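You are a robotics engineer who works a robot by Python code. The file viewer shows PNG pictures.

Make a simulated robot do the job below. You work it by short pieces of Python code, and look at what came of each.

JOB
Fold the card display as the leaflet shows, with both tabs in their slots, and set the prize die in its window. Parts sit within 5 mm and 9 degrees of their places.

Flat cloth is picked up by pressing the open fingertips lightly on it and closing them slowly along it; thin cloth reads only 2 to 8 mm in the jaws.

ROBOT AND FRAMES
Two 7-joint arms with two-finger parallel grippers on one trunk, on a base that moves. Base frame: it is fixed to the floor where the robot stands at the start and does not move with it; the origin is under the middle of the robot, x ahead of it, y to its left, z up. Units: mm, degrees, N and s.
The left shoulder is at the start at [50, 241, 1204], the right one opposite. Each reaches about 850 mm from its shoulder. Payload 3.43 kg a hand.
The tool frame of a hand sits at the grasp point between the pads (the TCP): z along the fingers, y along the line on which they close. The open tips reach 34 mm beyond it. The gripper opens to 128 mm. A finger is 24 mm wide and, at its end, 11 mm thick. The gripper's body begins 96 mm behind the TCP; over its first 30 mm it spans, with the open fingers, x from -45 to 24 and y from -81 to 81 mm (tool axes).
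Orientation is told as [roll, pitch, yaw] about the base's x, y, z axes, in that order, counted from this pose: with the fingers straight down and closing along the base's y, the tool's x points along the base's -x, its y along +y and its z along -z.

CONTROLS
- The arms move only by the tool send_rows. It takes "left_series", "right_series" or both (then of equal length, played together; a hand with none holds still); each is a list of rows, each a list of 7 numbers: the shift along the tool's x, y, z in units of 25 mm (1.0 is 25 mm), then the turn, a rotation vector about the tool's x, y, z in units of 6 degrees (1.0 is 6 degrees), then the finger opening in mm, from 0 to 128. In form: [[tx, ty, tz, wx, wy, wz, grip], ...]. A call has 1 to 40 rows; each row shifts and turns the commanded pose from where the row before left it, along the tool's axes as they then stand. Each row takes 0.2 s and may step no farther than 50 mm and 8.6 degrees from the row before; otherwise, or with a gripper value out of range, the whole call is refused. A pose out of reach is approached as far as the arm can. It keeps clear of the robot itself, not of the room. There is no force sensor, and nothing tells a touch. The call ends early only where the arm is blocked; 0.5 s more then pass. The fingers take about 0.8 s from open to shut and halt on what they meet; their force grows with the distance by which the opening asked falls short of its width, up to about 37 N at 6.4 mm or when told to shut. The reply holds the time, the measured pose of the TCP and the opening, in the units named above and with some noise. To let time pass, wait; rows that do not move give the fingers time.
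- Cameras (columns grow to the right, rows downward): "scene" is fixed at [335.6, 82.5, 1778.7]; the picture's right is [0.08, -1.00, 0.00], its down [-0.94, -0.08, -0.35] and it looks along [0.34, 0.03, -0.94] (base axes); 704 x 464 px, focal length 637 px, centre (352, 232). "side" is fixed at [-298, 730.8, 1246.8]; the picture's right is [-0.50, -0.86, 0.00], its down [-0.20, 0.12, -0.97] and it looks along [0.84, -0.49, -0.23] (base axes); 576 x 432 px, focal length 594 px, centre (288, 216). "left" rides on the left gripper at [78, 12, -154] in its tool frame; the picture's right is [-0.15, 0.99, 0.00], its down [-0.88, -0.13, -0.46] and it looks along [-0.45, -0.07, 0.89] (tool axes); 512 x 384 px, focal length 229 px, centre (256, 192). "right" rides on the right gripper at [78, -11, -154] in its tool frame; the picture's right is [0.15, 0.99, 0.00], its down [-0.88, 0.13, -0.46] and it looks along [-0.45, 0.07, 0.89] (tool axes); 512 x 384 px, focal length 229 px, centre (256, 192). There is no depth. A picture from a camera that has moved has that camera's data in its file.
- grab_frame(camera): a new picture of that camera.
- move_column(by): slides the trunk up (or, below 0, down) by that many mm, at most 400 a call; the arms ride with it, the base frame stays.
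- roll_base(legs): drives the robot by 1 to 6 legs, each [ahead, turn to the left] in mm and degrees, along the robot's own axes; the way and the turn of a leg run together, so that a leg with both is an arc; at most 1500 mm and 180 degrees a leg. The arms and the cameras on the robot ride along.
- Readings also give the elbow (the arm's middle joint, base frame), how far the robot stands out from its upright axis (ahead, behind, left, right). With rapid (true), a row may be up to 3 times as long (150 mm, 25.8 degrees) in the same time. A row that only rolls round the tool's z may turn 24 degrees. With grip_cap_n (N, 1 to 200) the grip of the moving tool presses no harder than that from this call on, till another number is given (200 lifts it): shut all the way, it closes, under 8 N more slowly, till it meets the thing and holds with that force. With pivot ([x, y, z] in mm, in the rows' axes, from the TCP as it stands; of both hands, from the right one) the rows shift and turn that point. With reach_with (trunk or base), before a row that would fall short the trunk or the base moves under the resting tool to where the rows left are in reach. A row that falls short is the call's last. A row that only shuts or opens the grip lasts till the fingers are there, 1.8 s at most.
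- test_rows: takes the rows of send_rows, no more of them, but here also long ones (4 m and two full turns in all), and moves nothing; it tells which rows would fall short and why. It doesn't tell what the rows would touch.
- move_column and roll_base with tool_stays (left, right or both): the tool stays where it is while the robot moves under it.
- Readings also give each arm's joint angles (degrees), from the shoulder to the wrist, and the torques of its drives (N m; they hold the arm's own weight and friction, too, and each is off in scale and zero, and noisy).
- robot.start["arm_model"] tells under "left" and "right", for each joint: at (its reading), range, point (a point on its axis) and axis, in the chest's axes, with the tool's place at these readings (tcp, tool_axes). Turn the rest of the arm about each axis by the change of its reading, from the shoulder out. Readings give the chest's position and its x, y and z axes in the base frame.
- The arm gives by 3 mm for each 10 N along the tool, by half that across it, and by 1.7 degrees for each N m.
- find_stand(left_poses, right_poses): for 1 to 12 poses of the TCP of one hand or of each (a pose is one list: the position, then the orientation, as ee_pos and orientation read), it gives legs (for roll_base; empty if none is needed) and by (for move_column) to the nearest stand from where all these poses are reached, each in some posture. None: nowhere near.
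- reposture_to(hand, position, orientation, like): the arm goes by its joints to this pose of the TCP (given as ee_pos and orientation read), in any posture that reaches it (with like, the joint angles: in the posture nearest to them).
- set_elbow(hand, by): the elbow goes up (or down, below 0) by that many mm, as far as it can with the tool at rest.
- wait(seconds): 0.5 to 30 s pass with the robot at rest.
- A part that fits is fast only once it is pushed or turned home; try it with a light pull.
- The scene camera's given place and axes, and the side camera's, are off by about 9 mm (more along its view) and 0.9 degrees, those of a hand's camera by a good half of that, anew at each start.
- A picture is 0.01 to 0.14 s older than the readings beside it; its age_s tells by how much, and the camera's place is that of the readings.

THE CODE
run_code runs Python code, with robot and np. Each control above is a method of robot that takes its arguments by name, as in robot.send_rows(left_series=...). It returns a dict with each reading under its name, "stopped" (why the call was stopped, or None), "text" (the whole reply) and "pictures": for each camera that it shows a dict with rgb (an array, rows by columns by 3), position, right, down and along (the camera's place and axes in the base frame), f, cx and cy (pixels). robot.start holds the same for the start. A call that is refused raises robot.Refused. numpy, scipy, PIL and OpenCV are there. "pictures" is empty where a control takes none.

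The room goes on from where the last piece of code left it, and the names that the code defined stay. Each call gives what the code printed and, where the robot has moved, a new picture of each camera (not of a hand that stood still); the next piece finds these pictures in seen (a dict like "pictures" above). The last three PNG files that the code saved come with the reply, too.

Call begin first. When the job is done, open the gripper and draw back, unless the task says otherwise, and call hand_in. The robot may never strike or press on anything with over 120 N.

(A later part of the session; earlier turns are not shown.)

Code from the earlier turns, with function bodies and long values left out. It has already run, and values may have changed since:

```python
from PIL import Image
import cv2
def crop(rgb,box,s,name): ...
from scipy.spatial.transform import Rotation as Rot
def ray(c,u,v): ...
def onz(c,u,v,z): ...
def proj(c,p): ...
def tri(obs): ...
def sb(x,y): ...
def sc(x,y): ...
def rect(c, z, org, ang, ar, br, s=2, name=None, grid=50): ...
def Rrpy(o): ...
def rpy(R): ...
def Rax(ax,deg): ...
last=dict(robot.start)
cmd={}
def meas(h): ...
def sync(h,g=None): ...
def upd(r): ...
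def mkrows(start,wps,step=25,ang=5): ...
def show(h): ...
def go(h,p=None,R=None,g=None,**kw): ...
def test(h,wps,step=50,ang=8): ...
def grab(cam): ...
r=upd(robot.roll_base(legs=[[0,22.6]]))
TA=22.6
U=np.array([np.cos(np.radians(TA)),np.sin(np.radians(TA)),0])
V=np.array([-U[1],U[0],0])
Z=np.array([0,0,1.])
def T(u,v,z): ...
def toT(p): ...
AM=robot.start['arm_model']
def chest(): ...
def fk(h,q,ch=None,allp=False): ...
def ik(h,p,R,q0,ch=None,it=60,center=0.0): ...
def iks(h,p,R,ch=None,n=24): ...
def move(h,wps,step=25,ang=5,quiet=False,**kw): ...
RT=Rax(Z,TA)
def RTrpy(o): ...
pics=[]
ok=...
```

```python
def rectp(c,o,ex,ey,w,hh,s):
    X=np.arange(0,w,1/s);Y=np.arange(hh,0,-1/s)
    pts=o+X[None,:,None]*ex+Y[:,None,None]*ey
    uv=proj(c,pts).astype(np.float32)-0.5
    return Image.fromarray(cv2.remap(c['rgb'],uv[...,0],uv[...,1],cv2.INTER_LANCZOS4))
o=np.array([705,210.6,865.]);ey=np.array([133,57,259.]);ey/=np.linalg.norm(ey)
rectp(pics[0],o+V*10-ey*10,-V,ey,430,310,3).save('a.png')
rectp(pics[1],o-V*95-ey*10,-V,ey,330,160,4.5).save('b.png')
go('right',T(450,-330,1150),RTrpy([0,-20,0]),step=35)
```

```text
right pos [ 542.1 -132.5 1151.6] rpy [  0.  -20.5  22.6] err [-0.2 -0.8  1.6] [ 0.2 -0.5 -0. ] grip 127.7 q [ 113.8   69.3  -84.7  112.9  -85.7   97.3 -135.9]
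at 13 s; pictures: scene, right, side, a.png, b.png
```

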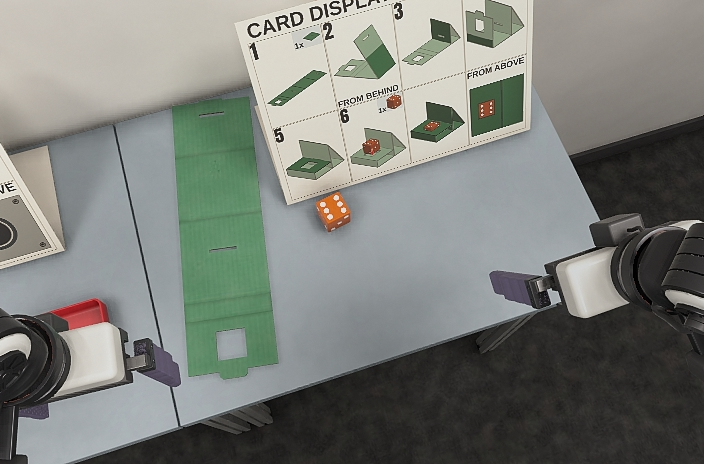

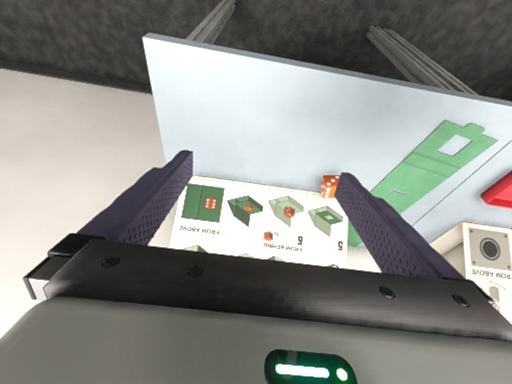

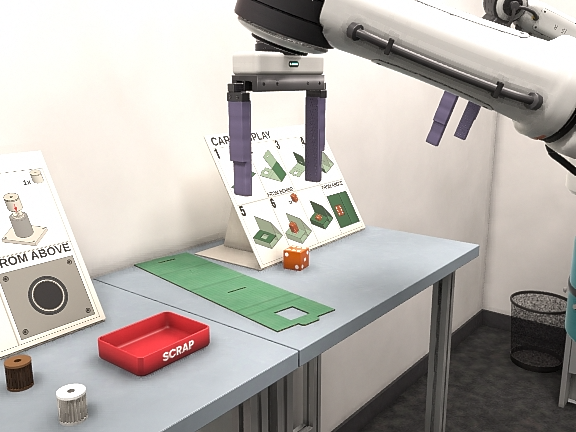

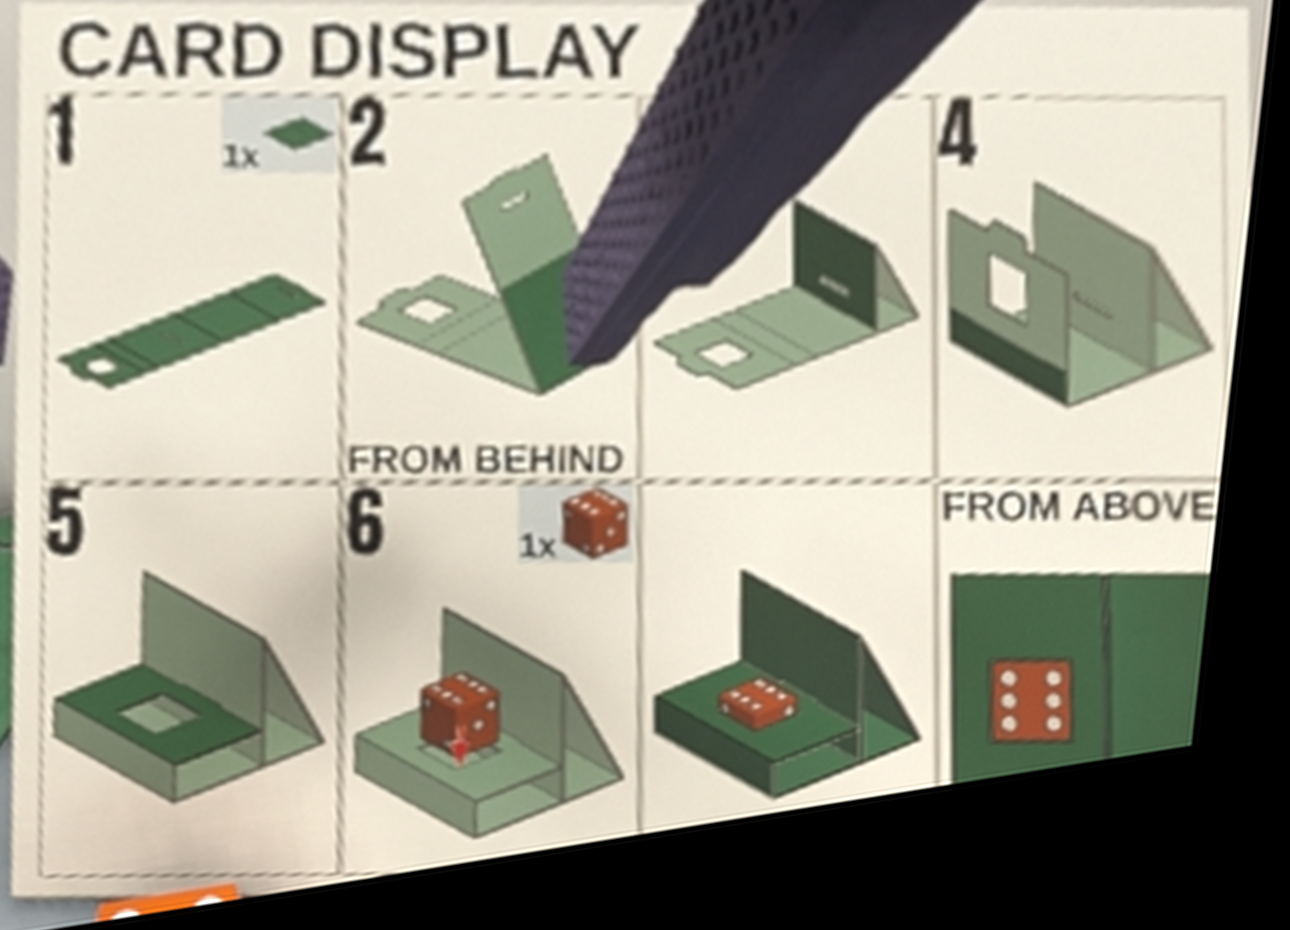

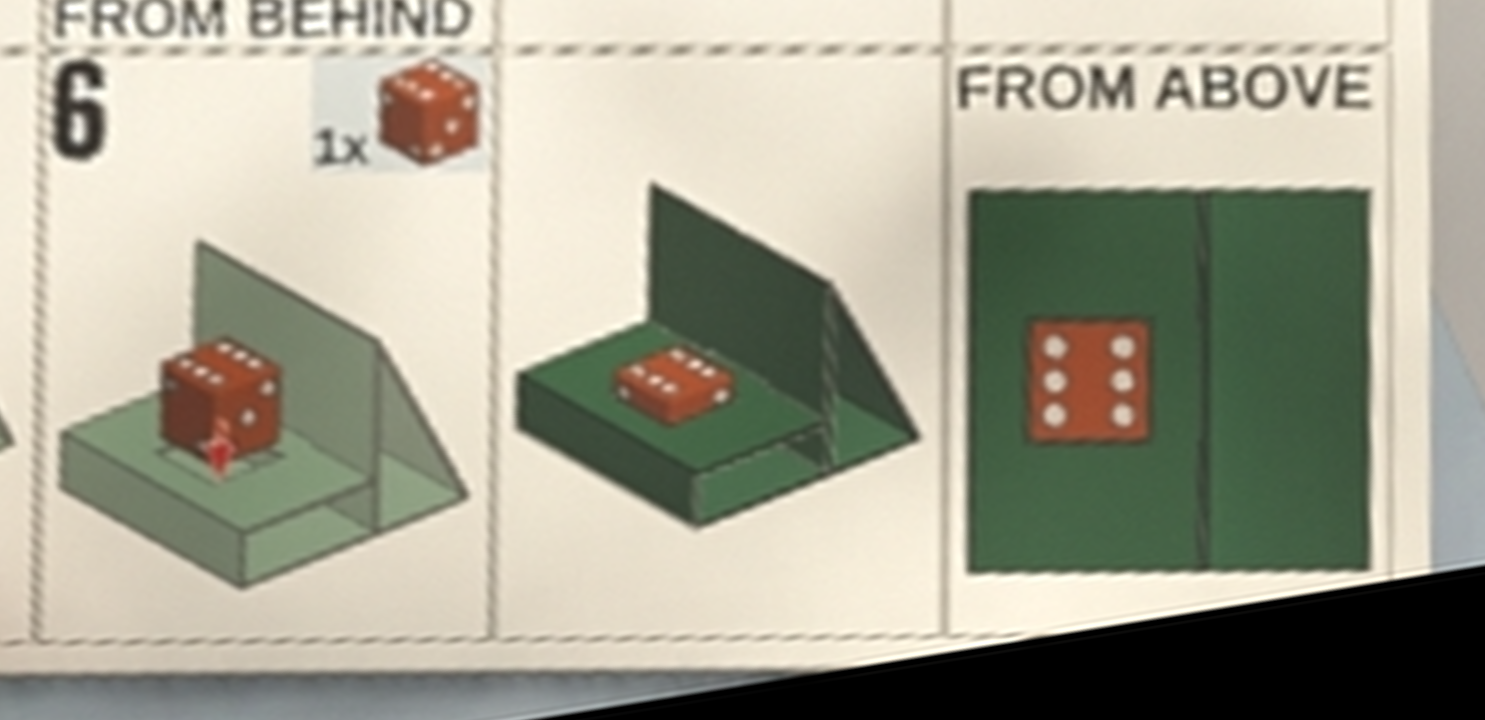

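```python
def repost(h,p,R,like=None):
    kw={} if like is None else {'like':[float(x) for x in like]}
    try:
        r=upd(robot.reposture_to(hand=h,position=[float(x) for x in p],orientation=[float(x) for x in rpy(R)],**kw))
    except robot.Refused as e:
        print('refused',e);return False
    pm,Rm=meas(h)
    if np.linalg.norm(pm-p)<5: cmd[h]=[np.array(p,float),R,cmd[h][2]]
    else: print(r['text']);sync(h)
    show(h);return True
pt=T(450,150,1130);Rt=Rrpy([0,0,13])
s=iks('left',pt,Rt)
for o in s:print(o)
like=[o for o in s if o[0][5]<0][0][0]
repost('left',pt,Rt,like)
print(last['text'])
```

```text
(array([ 118.5,   34.1,  -98.4,   95.1,  -65.9,   95.8, -129.3]), 19.16664093406166, array([ 111.1,  478.7, 1327.4]))
(array([117.4,  34.3, -96.8,  95.1, 113.2, -96.7,  51.1]), 18.260183044069734, array([ 112.6,  480. , 1323. ]))
left pos [ 357.8  311.9 1129.9] rpy [-0.1  0.1 13. ] err [-0.   0.5 -0.1] [-0.1  0.1  0. ] grip 128.1 q [114.   34.5 -92.7  94.9 110.9 -99.   51.8]
clock: 19.5
left_ee_pos: [357.8, 311.9, 1129.9]
left_orientation: [-0.1, 0.1, 13.0]
left_grip_width: 128.1
left_joint angles: [114.0, 34.5, -92.7, 94.9, 110.9, -99.0, 51.8]
left_joint torques: [13.28, -1.35, 5.23, -2.82, -0.12, 0.27, 0.07]
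left_elbow: [117.9, 482.3, 1313.9]
right_ee_pos: [542.1, -132.4, 1151.7]
right_orientation: [0.1, -20.3, 22.7]
right_grip_width: 127.7
right_joint angles: [113.6, 69.3, -84.9, 112.9, -85.8, 97.1, -135.9]
right_joint torques: [12.68, -3.42, 6.61, -1.99, -0.32, -0.18, -0.09]
right_elbow: [356.3, -417.0, 1256.6]
trunk travel left (down, up): [-375.0, 26.0]
robot x, y, heading: [-2.2, 1.0, 22.9]
stands out: [498.0, 280.0, 462.0, 588.0]
chest position: [-0.0, 0.7, 1204.0]
chest axes: [[0.922, 0.3872, 0.0001], [-0.3872, 0.922, 0.0], [-0.0001, 0.0, 1.0]]
at 19 s; pictures: scene, left, side
```

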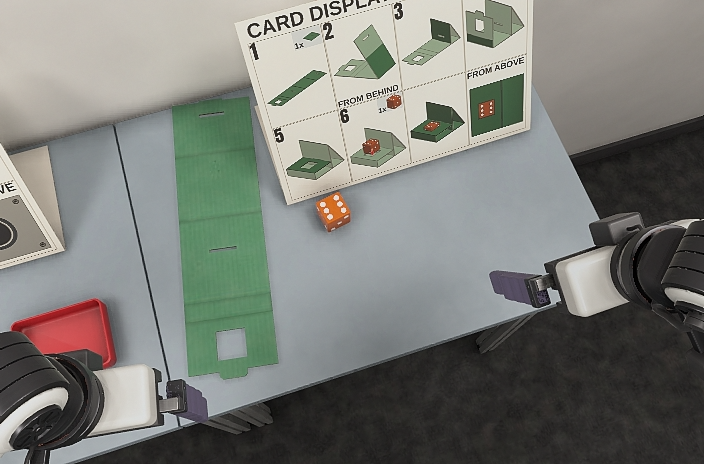

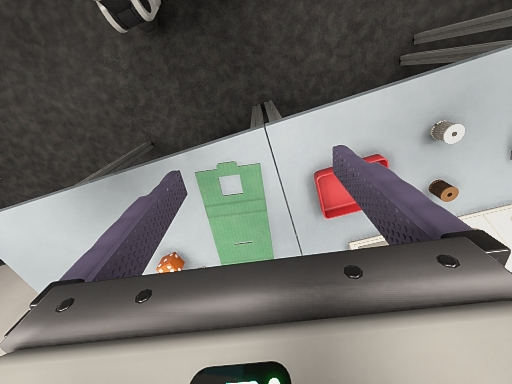

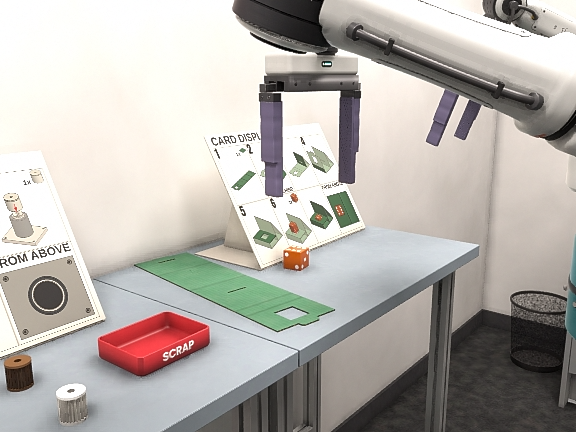

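```python
cp=[]
ok=go('left',[480,265,1040],step=30)
cp.append(grab('left'))
if ok: ok=go('left',[490,268,935],step=25)
cp.append(grab('left'))
if ok: ok=go('left',[560,285,935],Rrpy([0,-10,13]),step=25)
cp.append(grab('left'))
for i,c in enumerate(cp):
    rect(c,864,(445,259),13,(-30,290),(-100,100),3.5,'abc'[i]+'.png',grid=20)
```

```text
left pos [ 481.4  264.1 1041.6] rpy [-0.2  0.3 12.9] err [ 1.4 -0.9  1.6] [-0.3  0.2 -0.1] grip 128.1 q [102.4  12.  -97.4  65.7 103.3 -90.9  43.2]
left pos [490.9 267.2 935.7] rpy [ 0.   0.  12.9] err [ 0.9 -0.8  0.7] [ 0.   0.  -0.1] grip 128.1 q [  93.1   10.7 -101.8   63.9   97.9  -81.3   42.4]
left pos [559.2 284.3 934.2] rpy [ 0.2 -9.7 12.8] err [-0.8 -0.7 -0.8] [ 0.1  0.3 -0.2] grip 128.1 q [  90.7    4.5 -101.5   49.6   92.2  -73.9   35.8]
at 24 s; pictures: scene, left, side, a.png, b.png, c.png
```

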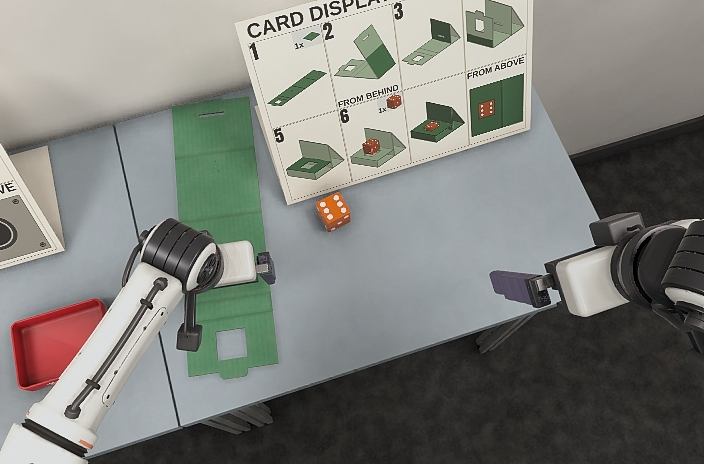

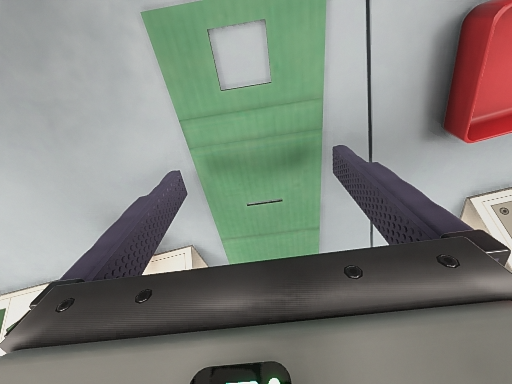

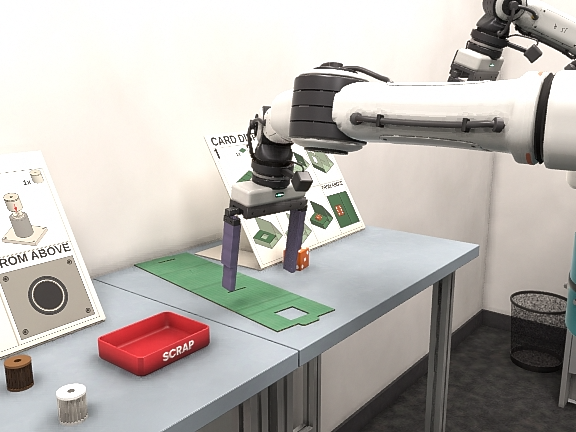

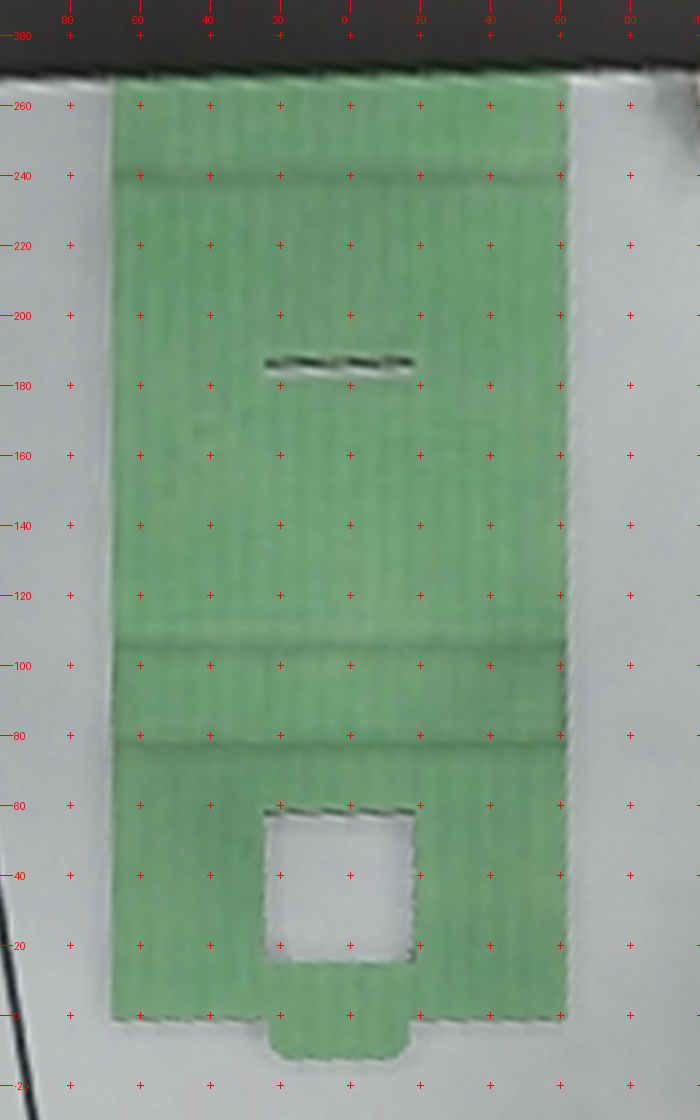

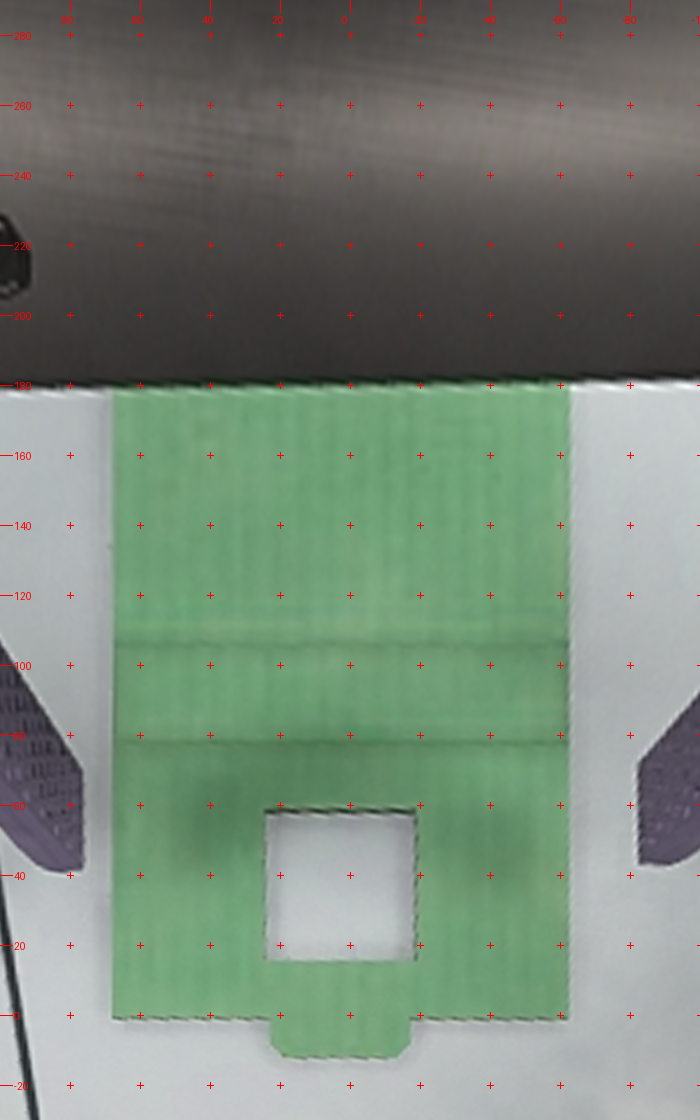

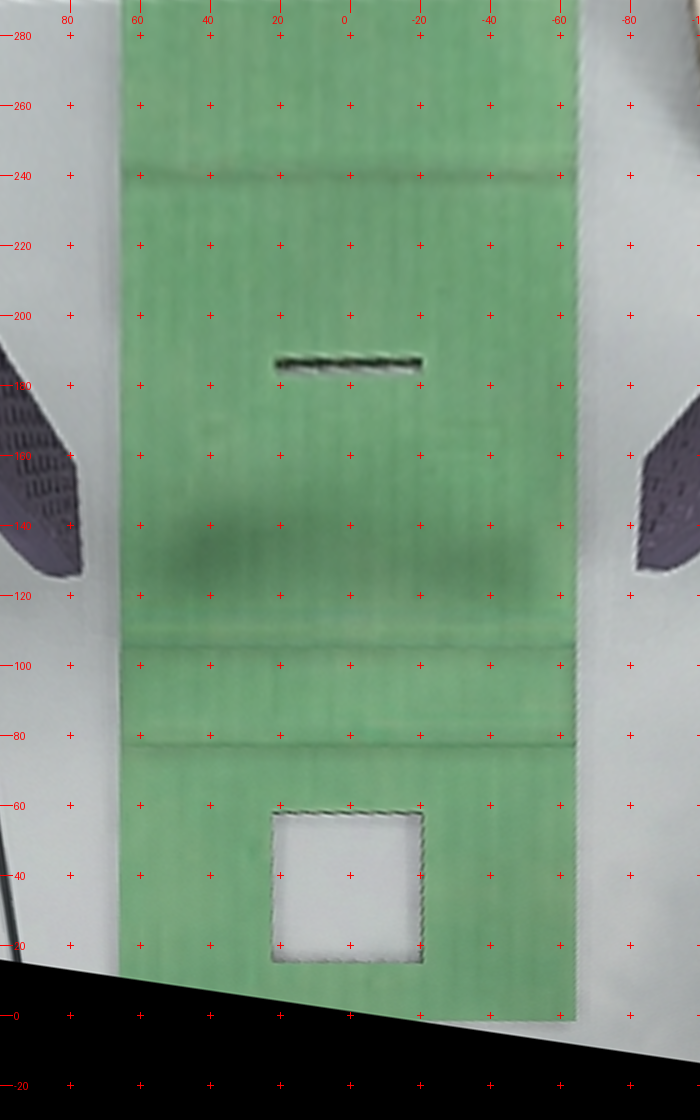

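```python
go('left',T(420,200,1100),Rrpy([0,0,13]),step=30)
robot.wait(seconds=0.5)
Sc=grab('scene');Lc=grab('left')
rect(Sc,863,(0,0),TA,(400,1000),(-560,420),1.4,'a.png')
rect(Lc,862,(0,0),TA,(400,800),(-300,500),1.6,'b.png')
```

```text
left pos [ 310.2  346.1 1101.4] rpy [ 0.1 -0.1 13. ] err [-0.7  0.1  1.4] [ 0.1 -0.1  0. ] grip 128.1 q [114.9  46.  -96.6 107.  109.7 -95.9  51.2]
at 27 s; pictures: scene, left, side, a.png, b.png
```

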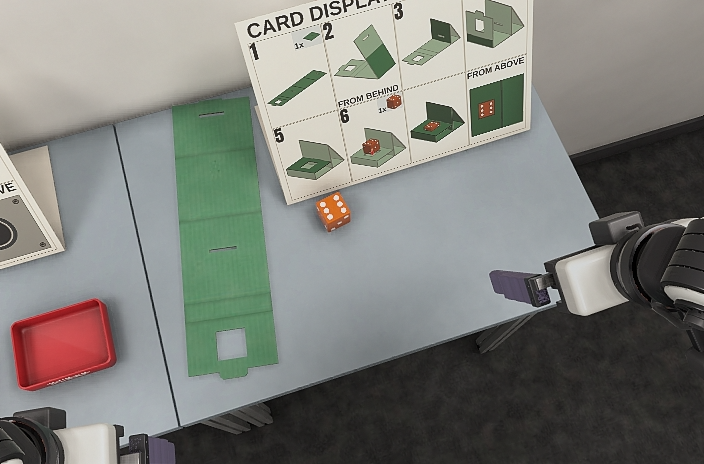

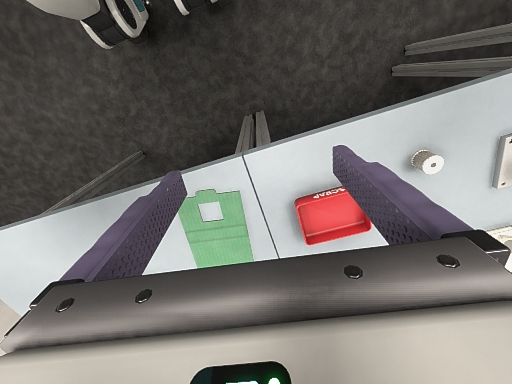

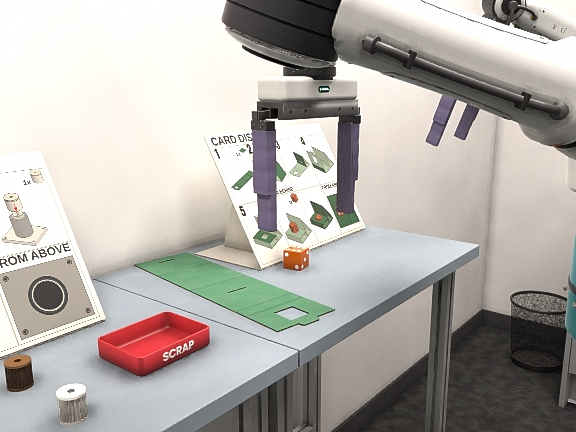

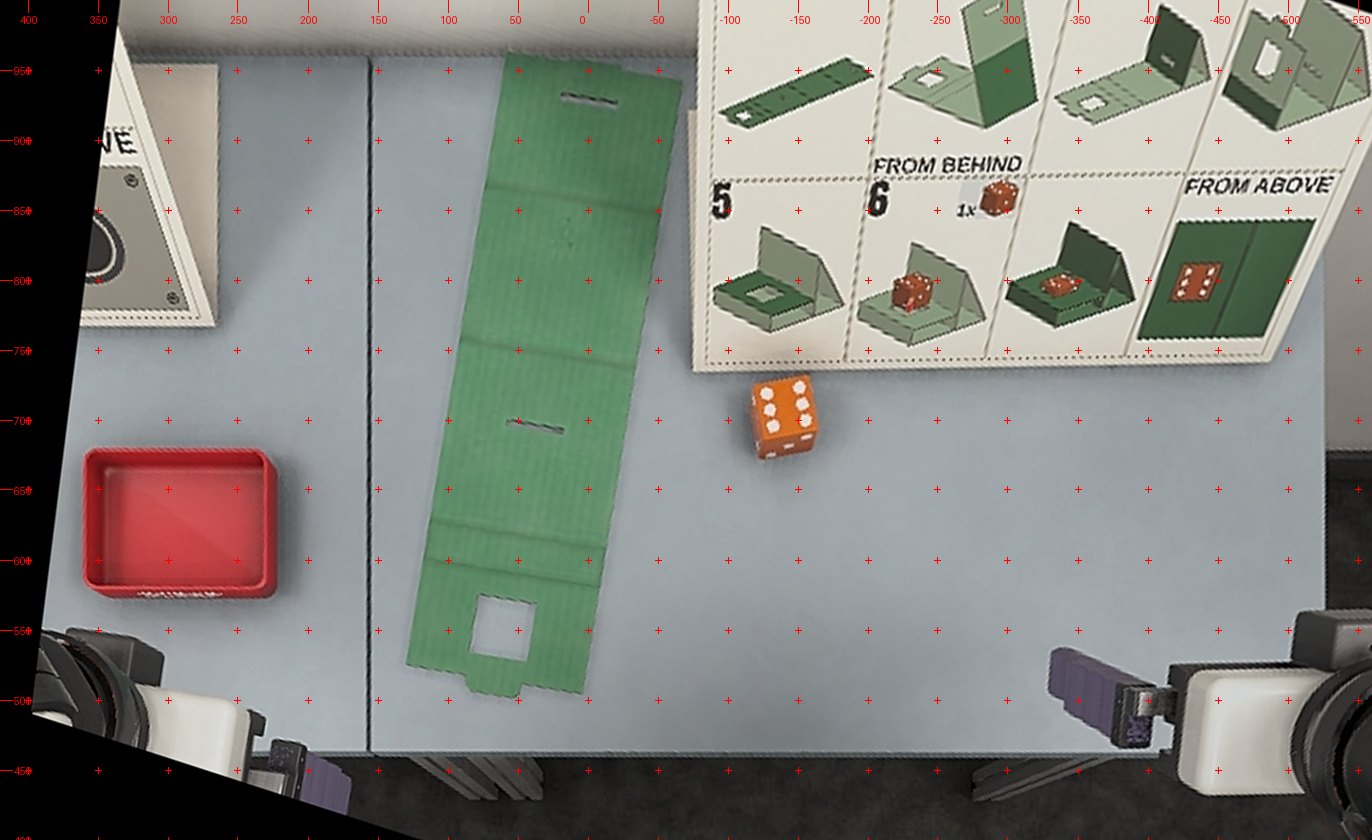

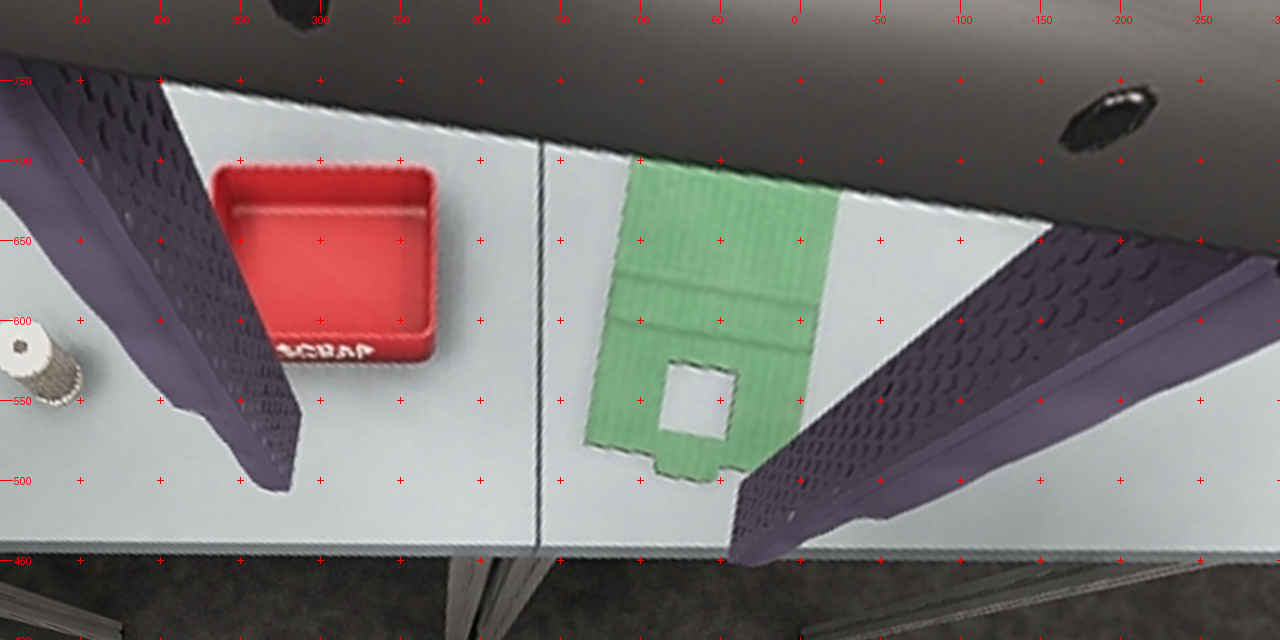

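```python
def wait(s=0.5):
    return upd(robot.wait(seconds=s))
def wrench(h):
    q=last[h+'_joint angles'];pp,RR,pts,axs=fk(h,q,None,True)
    J=np.vstack([np.cross(axs,pp-pts).T/1000,axs.T])
    return J,np.array(last[h+'_joint torques'])
def down(h,dz,n,lim=2.5):
    e0=None
    for i in range(n):
        ok=go(h,cmd[h][0]-Z*dz,quiet=True)
        wait(0.5)
        p,R=meas(h);e=p[2]-cmd[h][0][2]
        print('cmd z %.1f meas %.1f e %.1f'%(cmd[h][0][2],p[2],e),np.array(last[h+'_joint torques']))
        if e>lim or not ok:break
CA=13.0
a_=np.array([np.cos(np.radians(CA)),np.sin(np.radians(CA)),0]);b_=np.array([-a_[1],a_[0],0])
C0=np.array([445,259,0.])-1.3*a_+2*b_
p=C0+45*a_
go('left',p+Z*980,Rrpy([0,0,CA]),80,step=30)
go('left',p+Z*908,step=15)
wait(0.5);show('left')
down('left',1.5,12)
```

```text
left pos [486.9 271.1 981.6] rpy [ 0.1  0.2 13.1] err [-0.2  0.3  1.6] [0.1 0.2 0.1] grip 80.0 q [  97.3   11.7 -100.8   65.   100.5  -85.    42.3]
left pos [486.1 271.1 908.4] rpy [ 0.1  0.1 13.1] err [-1.   0.3  0.4] [0.1 0.1 0.1] grip 80.0 q [  90.8   11.1 -104.    64.2   96.8  -78.1   42.5]
left pos [486.  271.2 908.7] rpy [ 0.1  0.  13.1] err [-1.1  0.4  0.7] [0.1 0.  0.1] grip 80.0 q [  90.9   11.2 -104.    64.3   96.8  -78.    42.5]
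cmd z 906.5 meas 906.4 e -0.1 [17.3 -0.7  4.7 -1.6 -0.1  0.2  0.1]
cmd z 905.0 meas 904.1 e -0.9 [17.4 -0.2  4.6 -1.4 -0.1  0.2  0.1]
cmd z 903.5 meas 904.0 e 0.5 [17.6 -0.7  4.7 -1.4 -0.1  0.2  0.1]
cmd z 902.0 meas 901.6 e -0.4 [17.9  0.3  4.8 -1.2 -0.1  0.2  0.1]
cmd z 900.5 meas 901.0 e 0.5 [17.5 -0.8  4.8 -1.6 -0.1  0.1  0.1]
cmd z 899.0 meas 899.3 e 0.3 [17.6 -0.3  4.6 -1.5 -0.1  0.2  0.1]
cmd z 897.5 meas 898.2 e 0.7 [17.7 -0.4  4.7 -1.3 -0.1  0.1  0.1]
cmd z 896.0 meas 897.9 e 1.9 [16.2 -0.   4.2 -1.2 -0.1  0.2  0.1]
cmd z 894.5 meas 897.8 e 3.3 [14.5 -0.7  3.4 -1.1 -0.1  0.4  0.1]
at 39 s; pictures: scene, left, side
```

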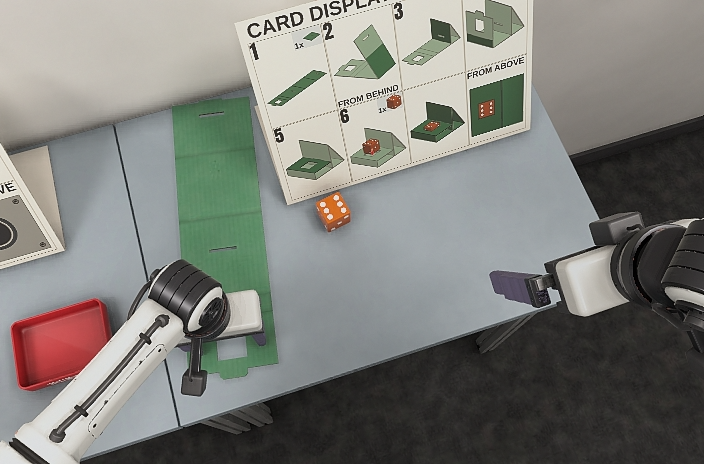

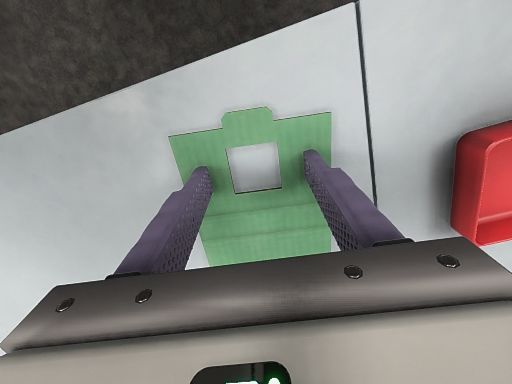

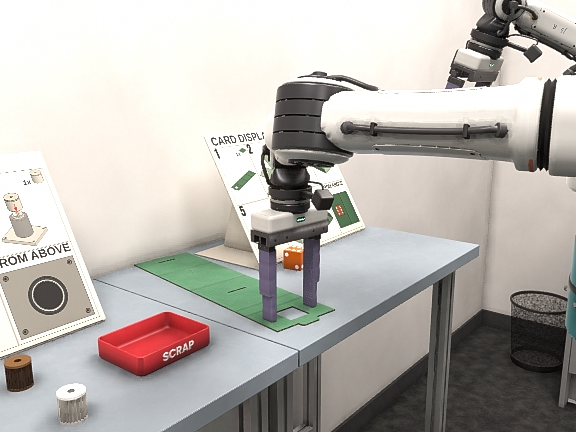

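```python
go('left',cmd['left'][0]-70*a_,step=6)
wait(0.5);show('left');print(last['left_joint torques'])
```

```text
left pos [419.7 254.5 897.9] rpy [ 0.  -0.1 12.9] err [ 0.8 -0.5  3.4] [ 0.  -0.1 -0.1] grip 80.0 q [  91.6   19.8 -106.6   86.1   92.6  -74.    56. ]
left pos [419.7 254.5 897.8] rpy [ 0.  -0.1 12.9] err [ 0.8 -0.5  3.3] [ 0.  -0.1 -0.1] grip 80.0 q [  91.6   19.8 -106.6   86.1   92.6  -74.    56. ]
[11.53, -0.16, 2.67, -0.08, 0.4, -0.34, 0.07]
at 43 s; pictures: scene, left, side
```

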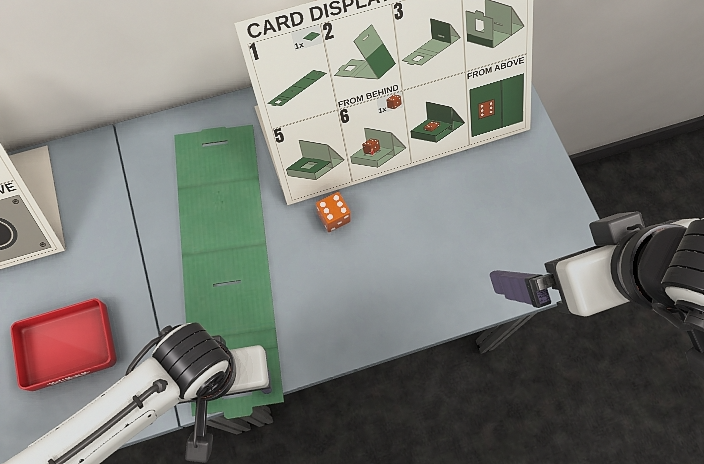

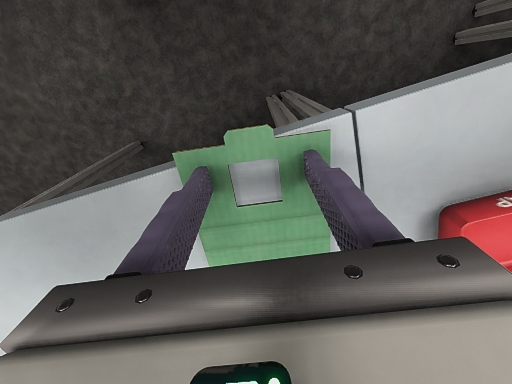

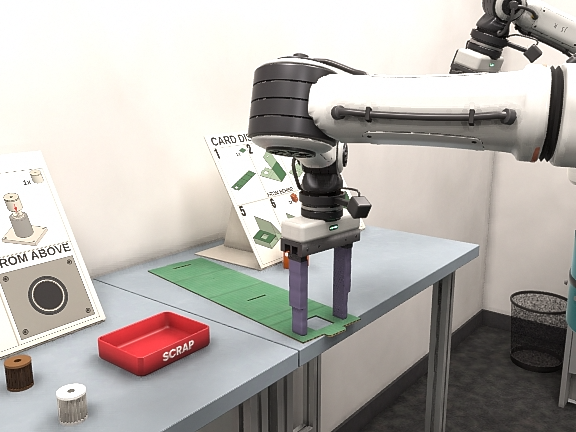

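```python
go('left',cmd['left'][0]+Z*15,step=8,quiet=True)
go('left',T(520,70,960),g=128,step=20)
wait(0.6)
Lc=grab('left');Sc=grab('scene')
rect(Lc,864,C0,CA,(-100,260),(-100,100),3,'a.png',grid=20)
rect(Sc,864,C0,CA,(250,420),(-100,100),5,'b.png',grid=20)
```

```text
left pos [453.  264.4 961. ] rpy [ 0.   0.2 13. ] err [-0.2 -0.1  1. ] [-0.   0.2 -0. ] grip 127.9 q [  96.7   17.1 -101.2   77.3   98.5  -82.7   49.3]
at 45 s; pictures: scene, left, side, a.png, b.png
```

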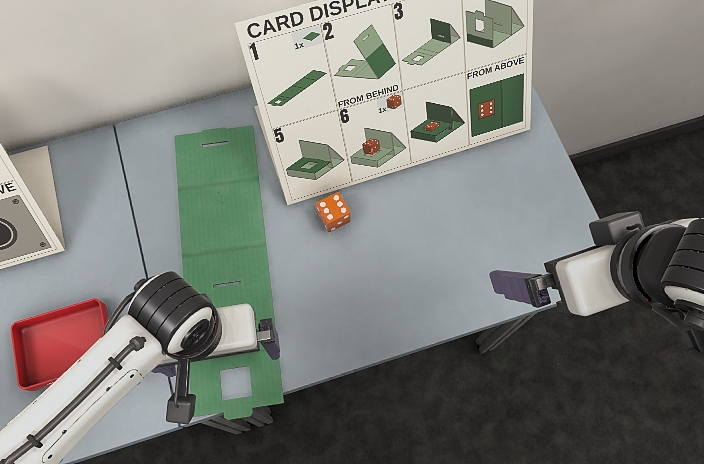

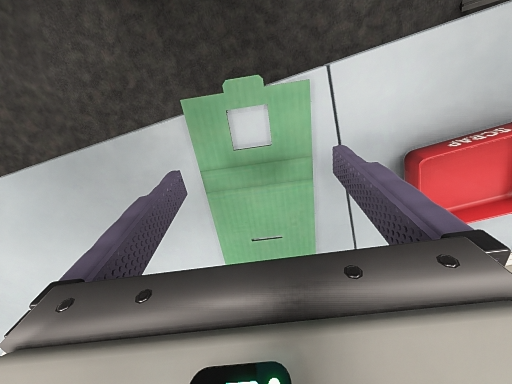

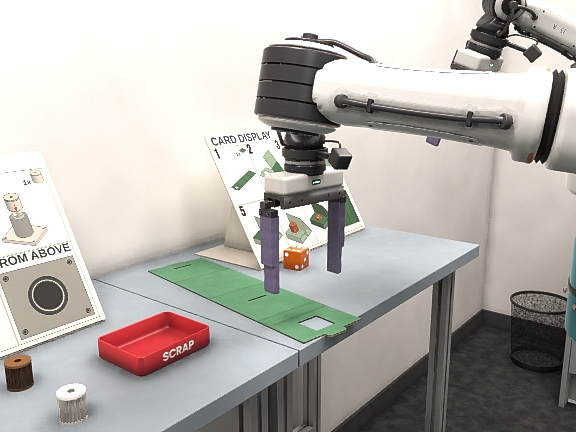

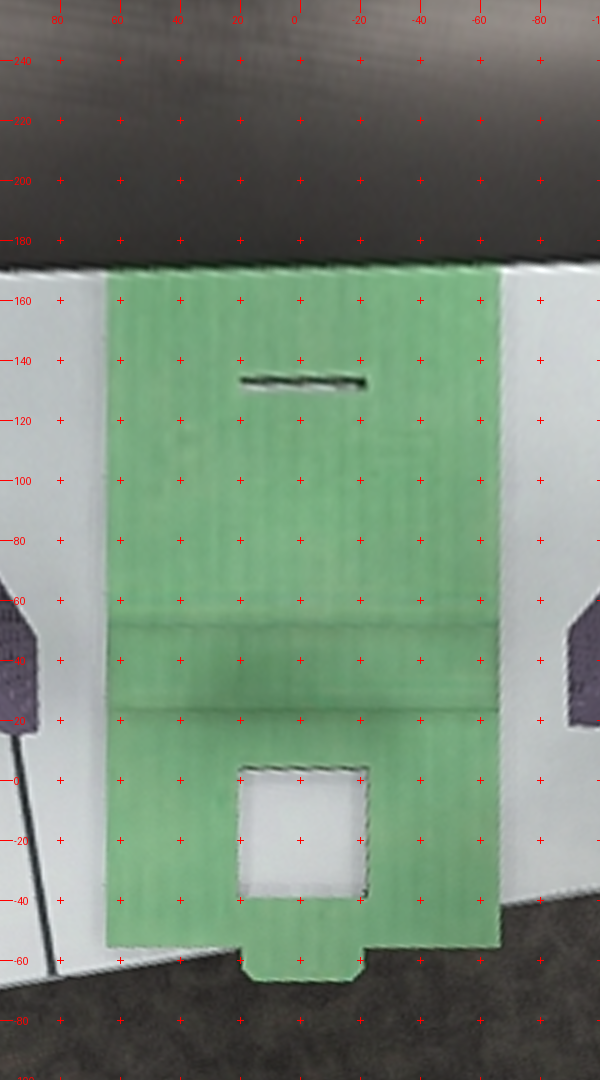

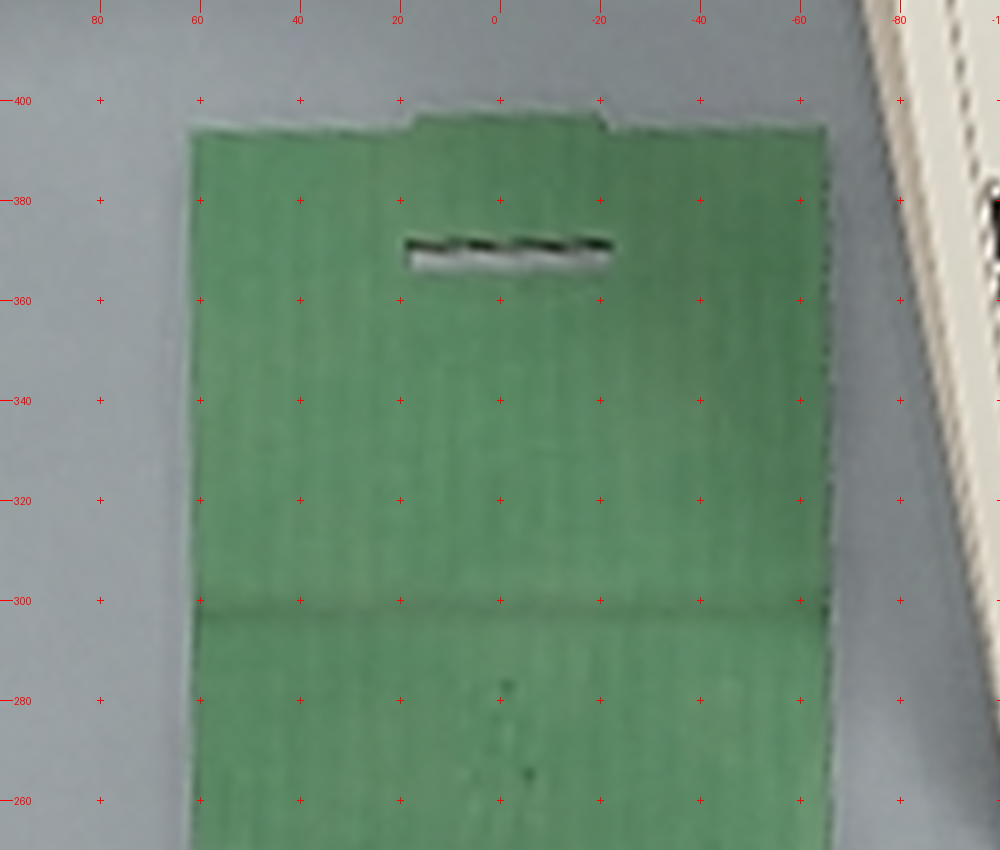

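```python
ZT=864.0;TH=3.0
LB,LW,LS,LBASE,LR,LT=113.0,99.5,54.0,134.0,28.0,78.8
def side_R(phi,Ud=U):
    # tool z along Ud; tool x at angle phi in the fold plane (0 = to the right, 90 = up)
    Xd=np.cross(Ud,Z); x=np.cos(np.radians(phi))*Xd+np.sin(np.radians(phi))*Z
    return np.column_stack([x,np.cross(Ud,x),Ud])
def e2(a): return np.array([np.cos(np.radians(a)),np.sin(np.radians(a))])
def wallpose(al,be,v2,ug,off=180,d=62):
    q=LB*e2(al)+d*e2(be)
    return T(ug,v2-q[0],ZT-TH/2+q[1]),side_R(be+off)
def toppose(al,be,v2,ug,off=0,d=40):
    q=np.array([-LBASE,0])+LR*e2(180-al)+d*e2(180-be)
    return T(ug,v2-q[0],ZT-TH/2+q[1]),side_R(180-be+off)
def trace(h,poses,ch):
    res=[]
    for q0,m0,el in iks(h,poses[0][0],poses[0][1],ch,n=10):
        q=q0;mm=m0;qs=[q0];ee=0
        for p,R in poses[1:]:
            q,e,m=ik(h,p,R,q,ch,it=22,center=0.3);mm=min(mm,m);ee=max(ee,e);qs.append(q)
        res.append((round(mm,1),round(ee,1),qs[0],qs[-1]))
    return sorted(res,key=lambda r:(r[1]>2,-r[0]))
wp=[(a,a) for a in range(0,121,15)]+[(120,b) for b in range(135,286,15)]
tp=[(a,a) for a in range(0,121,20)]+[(90,b) for b in range(120,211,15)]
for ub in (0,-100):
  for zc in (1204,1050):
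    ch=(T(ub,0,zc),RT)
    for off in (0,180):
        r=trace('right',[wallpose(a,b,-150,418,off) for a,b in wp],ch)
        print('R',ub,zc,off,r[0] if r else None)
    for off in (0,180):
        r=trace('left',[toppose(a,b,-150,418,off) for a,b in tp],ch)
        print('L',ub,zc,off,r[0] if r else None)
```

```text
R 0 1204 0 (0.0, np.float64(264.9), array([-13.9,  61.3, -46.6, 111.7, -84.5, -58.7,  40.6]), array([  91.2,  -23. , -147. ,  117. ,   36.8, -115. , -172. ]))
R 0 1204 180 (0.0, np.float64(568.1), array([-15.7,  60.4, -44.3, 111.7,  94.8,  57.5,  40.4]), array([  95.2,  -13.6, -147. ,  137.7,  164. ,  115. , -172. ]))
L 0 1204 0 (0.0, np.float64(23.8), array([ -2.8,  17.3, -62.1, 102.8, -86.4, -63. ,   4.4]), array([  59.9,  -11.5, -134.1,   89.3,  -15.7, -115. , -172. ]))
L 0 1204 180 (0.0, np.float64(67.3), array([ -9.9,  13. , -53.5, 102.8,  87.1,  54.7,   4.3]), array([  58.9,  -10.6, -132.9,   89.2,  162.4,  115. , -172. ]))
R 0 1050 0 (0.0, np.float64(302.7), array([-37.1,  17. ,  15.3, 140.4,   8.7, -15.3, -75.8]), array([ 125.7,  -23. , -147. ,  141.2,   44.1, -110.2, -172. ]))
R 0 1050 180 (0.0, np.float64(311.2), array([-33.7,   6.3,  19.2, 140.5,  38.6, -20.2,  69. ]), array([  10.6,   28.5,  -62.6,  141.5,  -58.2,  -78.2, -133.6]))
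L 0 1050 0 (11.6, np.float64(0.0), array([-17.2,   1.4, -46.7, 129.4, 104.7,  46.4, 143. ]), array([  2.7,  -4.4, -66. , 113.7, 102.7,  69.5, -61.1]))
L 0 1050 180 (11.6, np.float64(0.0), array([-16.5,   2.1, -47.2, 129.4, -75.1, -47.4, 143.4]), array([  7.1,  -2.6, -69. , 113.7, -74.7, -74.3, -59.8]))
R -100 1204 0 (0.0, np.float64(350.2), array([ -7. ,  46.2, -31.5, 100.4, -84.1, -36.6,  35.5]), array([ 100.3,  -23. , -147. ,  109.3,   30.6, -100.8, -172. ]))
R -100 1204 180 (13.7, np.float64(0.0), array([-15.8,  25.5,  -6.9, 100.4,  72.7,  14.1,  40.6]), array([  14.4,   27.2,  -61.8,  104.8,  -66. ,  -61.1, -102.2]))
L -100 1204 0 (0.0, np.float64(0.1), array([ 10.6,  13.9, -59. ,  91.6, -76.7, -57.4,   5.6]), array([  63.8,   -8.2, -129.6,   77.7,  -15.2, -100.5, -172. ]))
L -100 1204 180 (0.0, np.float64(9.5), array([  2.7,   8.2, -47.7,  91.6,  95.1,  47.5,   3.5]), array([  62.3,   -7.1, -127.5,   77.7,  162.1,  100. , -172. ]))
R -100 1050 0 (0.0, np.float64(239.8), array([-14.3,  22.6,   6.2, 126.6,   1.5, -23.4, -68. ]), array([ 134.3,  -23. , -147. ,  129.2,   34.7,  -87.6, -172. ]))
R -100 1050 180 (1.6, np.float64(0.0), array([-12.2,  10.2,  12.4, 126.6,  23.1, -26.3,  81.7]), array([  32.6,   32. ,  -64.8,  127.5,  -41. ,  -77.8, -122.7]))
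L -100 1050 0 (16.2, np.float64(0.0), array([ -2.5,  -4.6, -36. , 117. , 119.4,  42.1, 136.4]), array([ 18.3,  -4.5, -58.9, 102.4, 116.2,  67. , -57.4]))
L -100 1050 180 (18.7, np.float64(0.0), array([ -2.2,  -4.3, -36.3, 117. , -60.6, -42.5, 136.7]), array([ 26.5,  -0.2, -66.4, 102.3, -58. , -75.3, -52.4]))
at 45 s; pictures: none, as the robot has not moved
```

```python
C1=C0-55.3*a_-0.7*b_
p=C1+38*a_-43.25*b_
print(toT(C1),toT(p))
go('left',p+Z*930,Rrpy([0,0,CA]),60,step=20)
go('left',p+Z*903,step=8)
wait(0.6);show('left')
Lc=grab('left')
crop(Lc['rgb'],(150,90,390,270),5,'a.png')
```

```text
[454.8  78.8   0. ] [485.   29.8   0. ]
left pos [436.  215.  929.6] rpy [ 0.2 -0.3 13.1] err [-0.3  1.1 -0.4] [ 0.3 -0.2  0.1] grip 60.5 q [  94.9   13.3 -103.5   82.5   96.1  -78.4   58.3]
left pos [436.3 214.6 902.9] rpy [ 0.1 -0.2 13.1] err [-0.   0.7 -0.1] [ 0.1 -0.2  0.1] grip 60.5 q [  92.1   12.8 -104.6   81.6   93.9  -76.3   58.4]
left pos [436.  214.3 903. ] rpy [ 0.1 -0.2 13. ] err [-0.3  0.4  0. ] [ 0.1 -0.2  0. ] grip 60.5 q [  92.1   12.8 -104.6   81.7   93.9  -76.3   58.4]
at 48 s; pictures: scene, left, side, a.png
```

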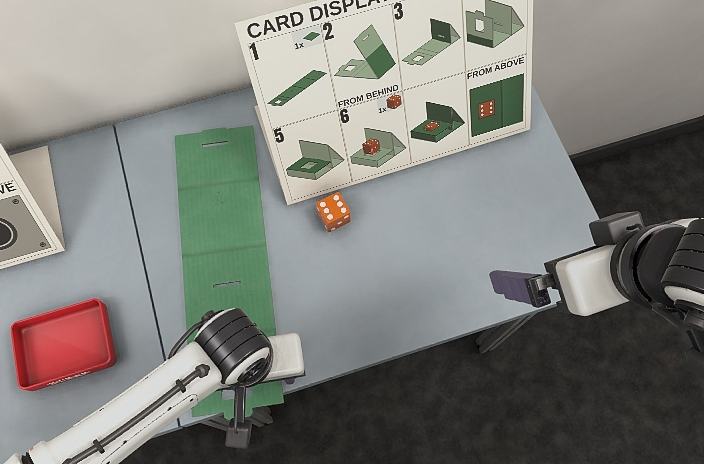

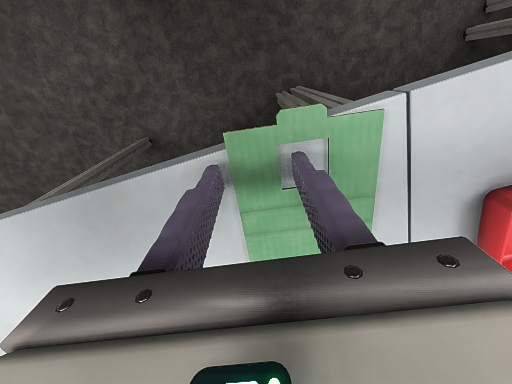

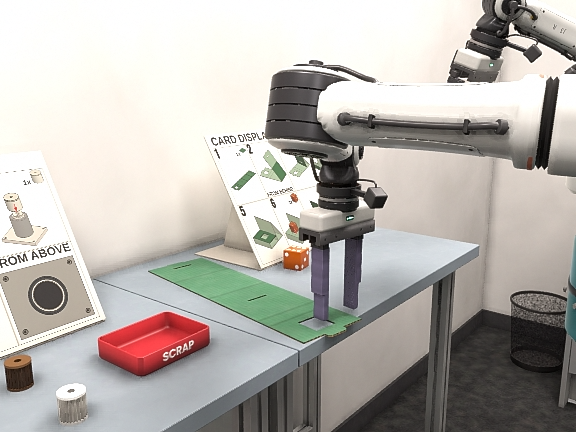

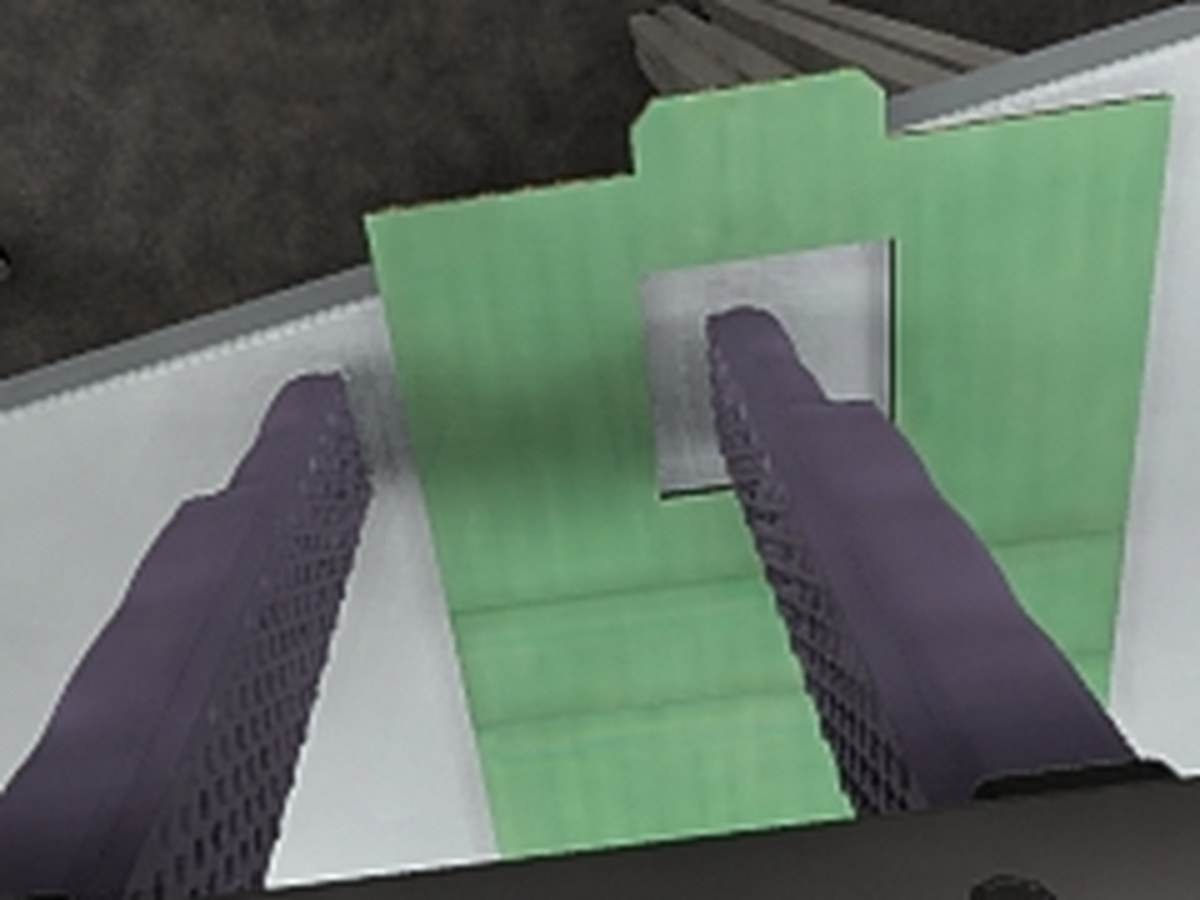

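```python
go('left',cmd['left'][0]-Z*4,step=4,quiet=True)
down('left',1.0,8,lim=1.8)
```

```text
cmd z 898.0 meas 897.4 e -0.6 [16.  -0.1  5.4 -1.3 -0.1  0.1  0.1]
cmd z 897.0 meas 897.3 e 0.3 [16.1 -0.6  5.2 -1.  -0.1  0.2  0.1]
cmd z 896.0 meas 896.5 e 0.5 [15.9 -0.2  5.4 -1.1 -0.1  0.2  0.1]
cmd z 895.0 meas 894.6 e -0.4 [16.  -0.7  5.4 -1.1 -0.1  0.2  0.1]
cmd z 894.0 meas 893.2 e -0.8 [15.6  0.3  4.9 -1.2 -0.1  0.2  0.1]
cmd z 893.0 meas 893.1 e 0.1 [14.7 -0.1  4.8 -1.1 -0.1  0.2  0.1]
cmd z 892.0 meas 893.1 e 1.1 [14.6  0.   4.5 -1.4 -0.4  0.7  0. ]
cmd z 891.0 meas 893.1 e 2.1 [13.8 -0.2  4.  -1.5 -0.4  0.8  0.1]
at 56 s; pictures: scene, left, side
```

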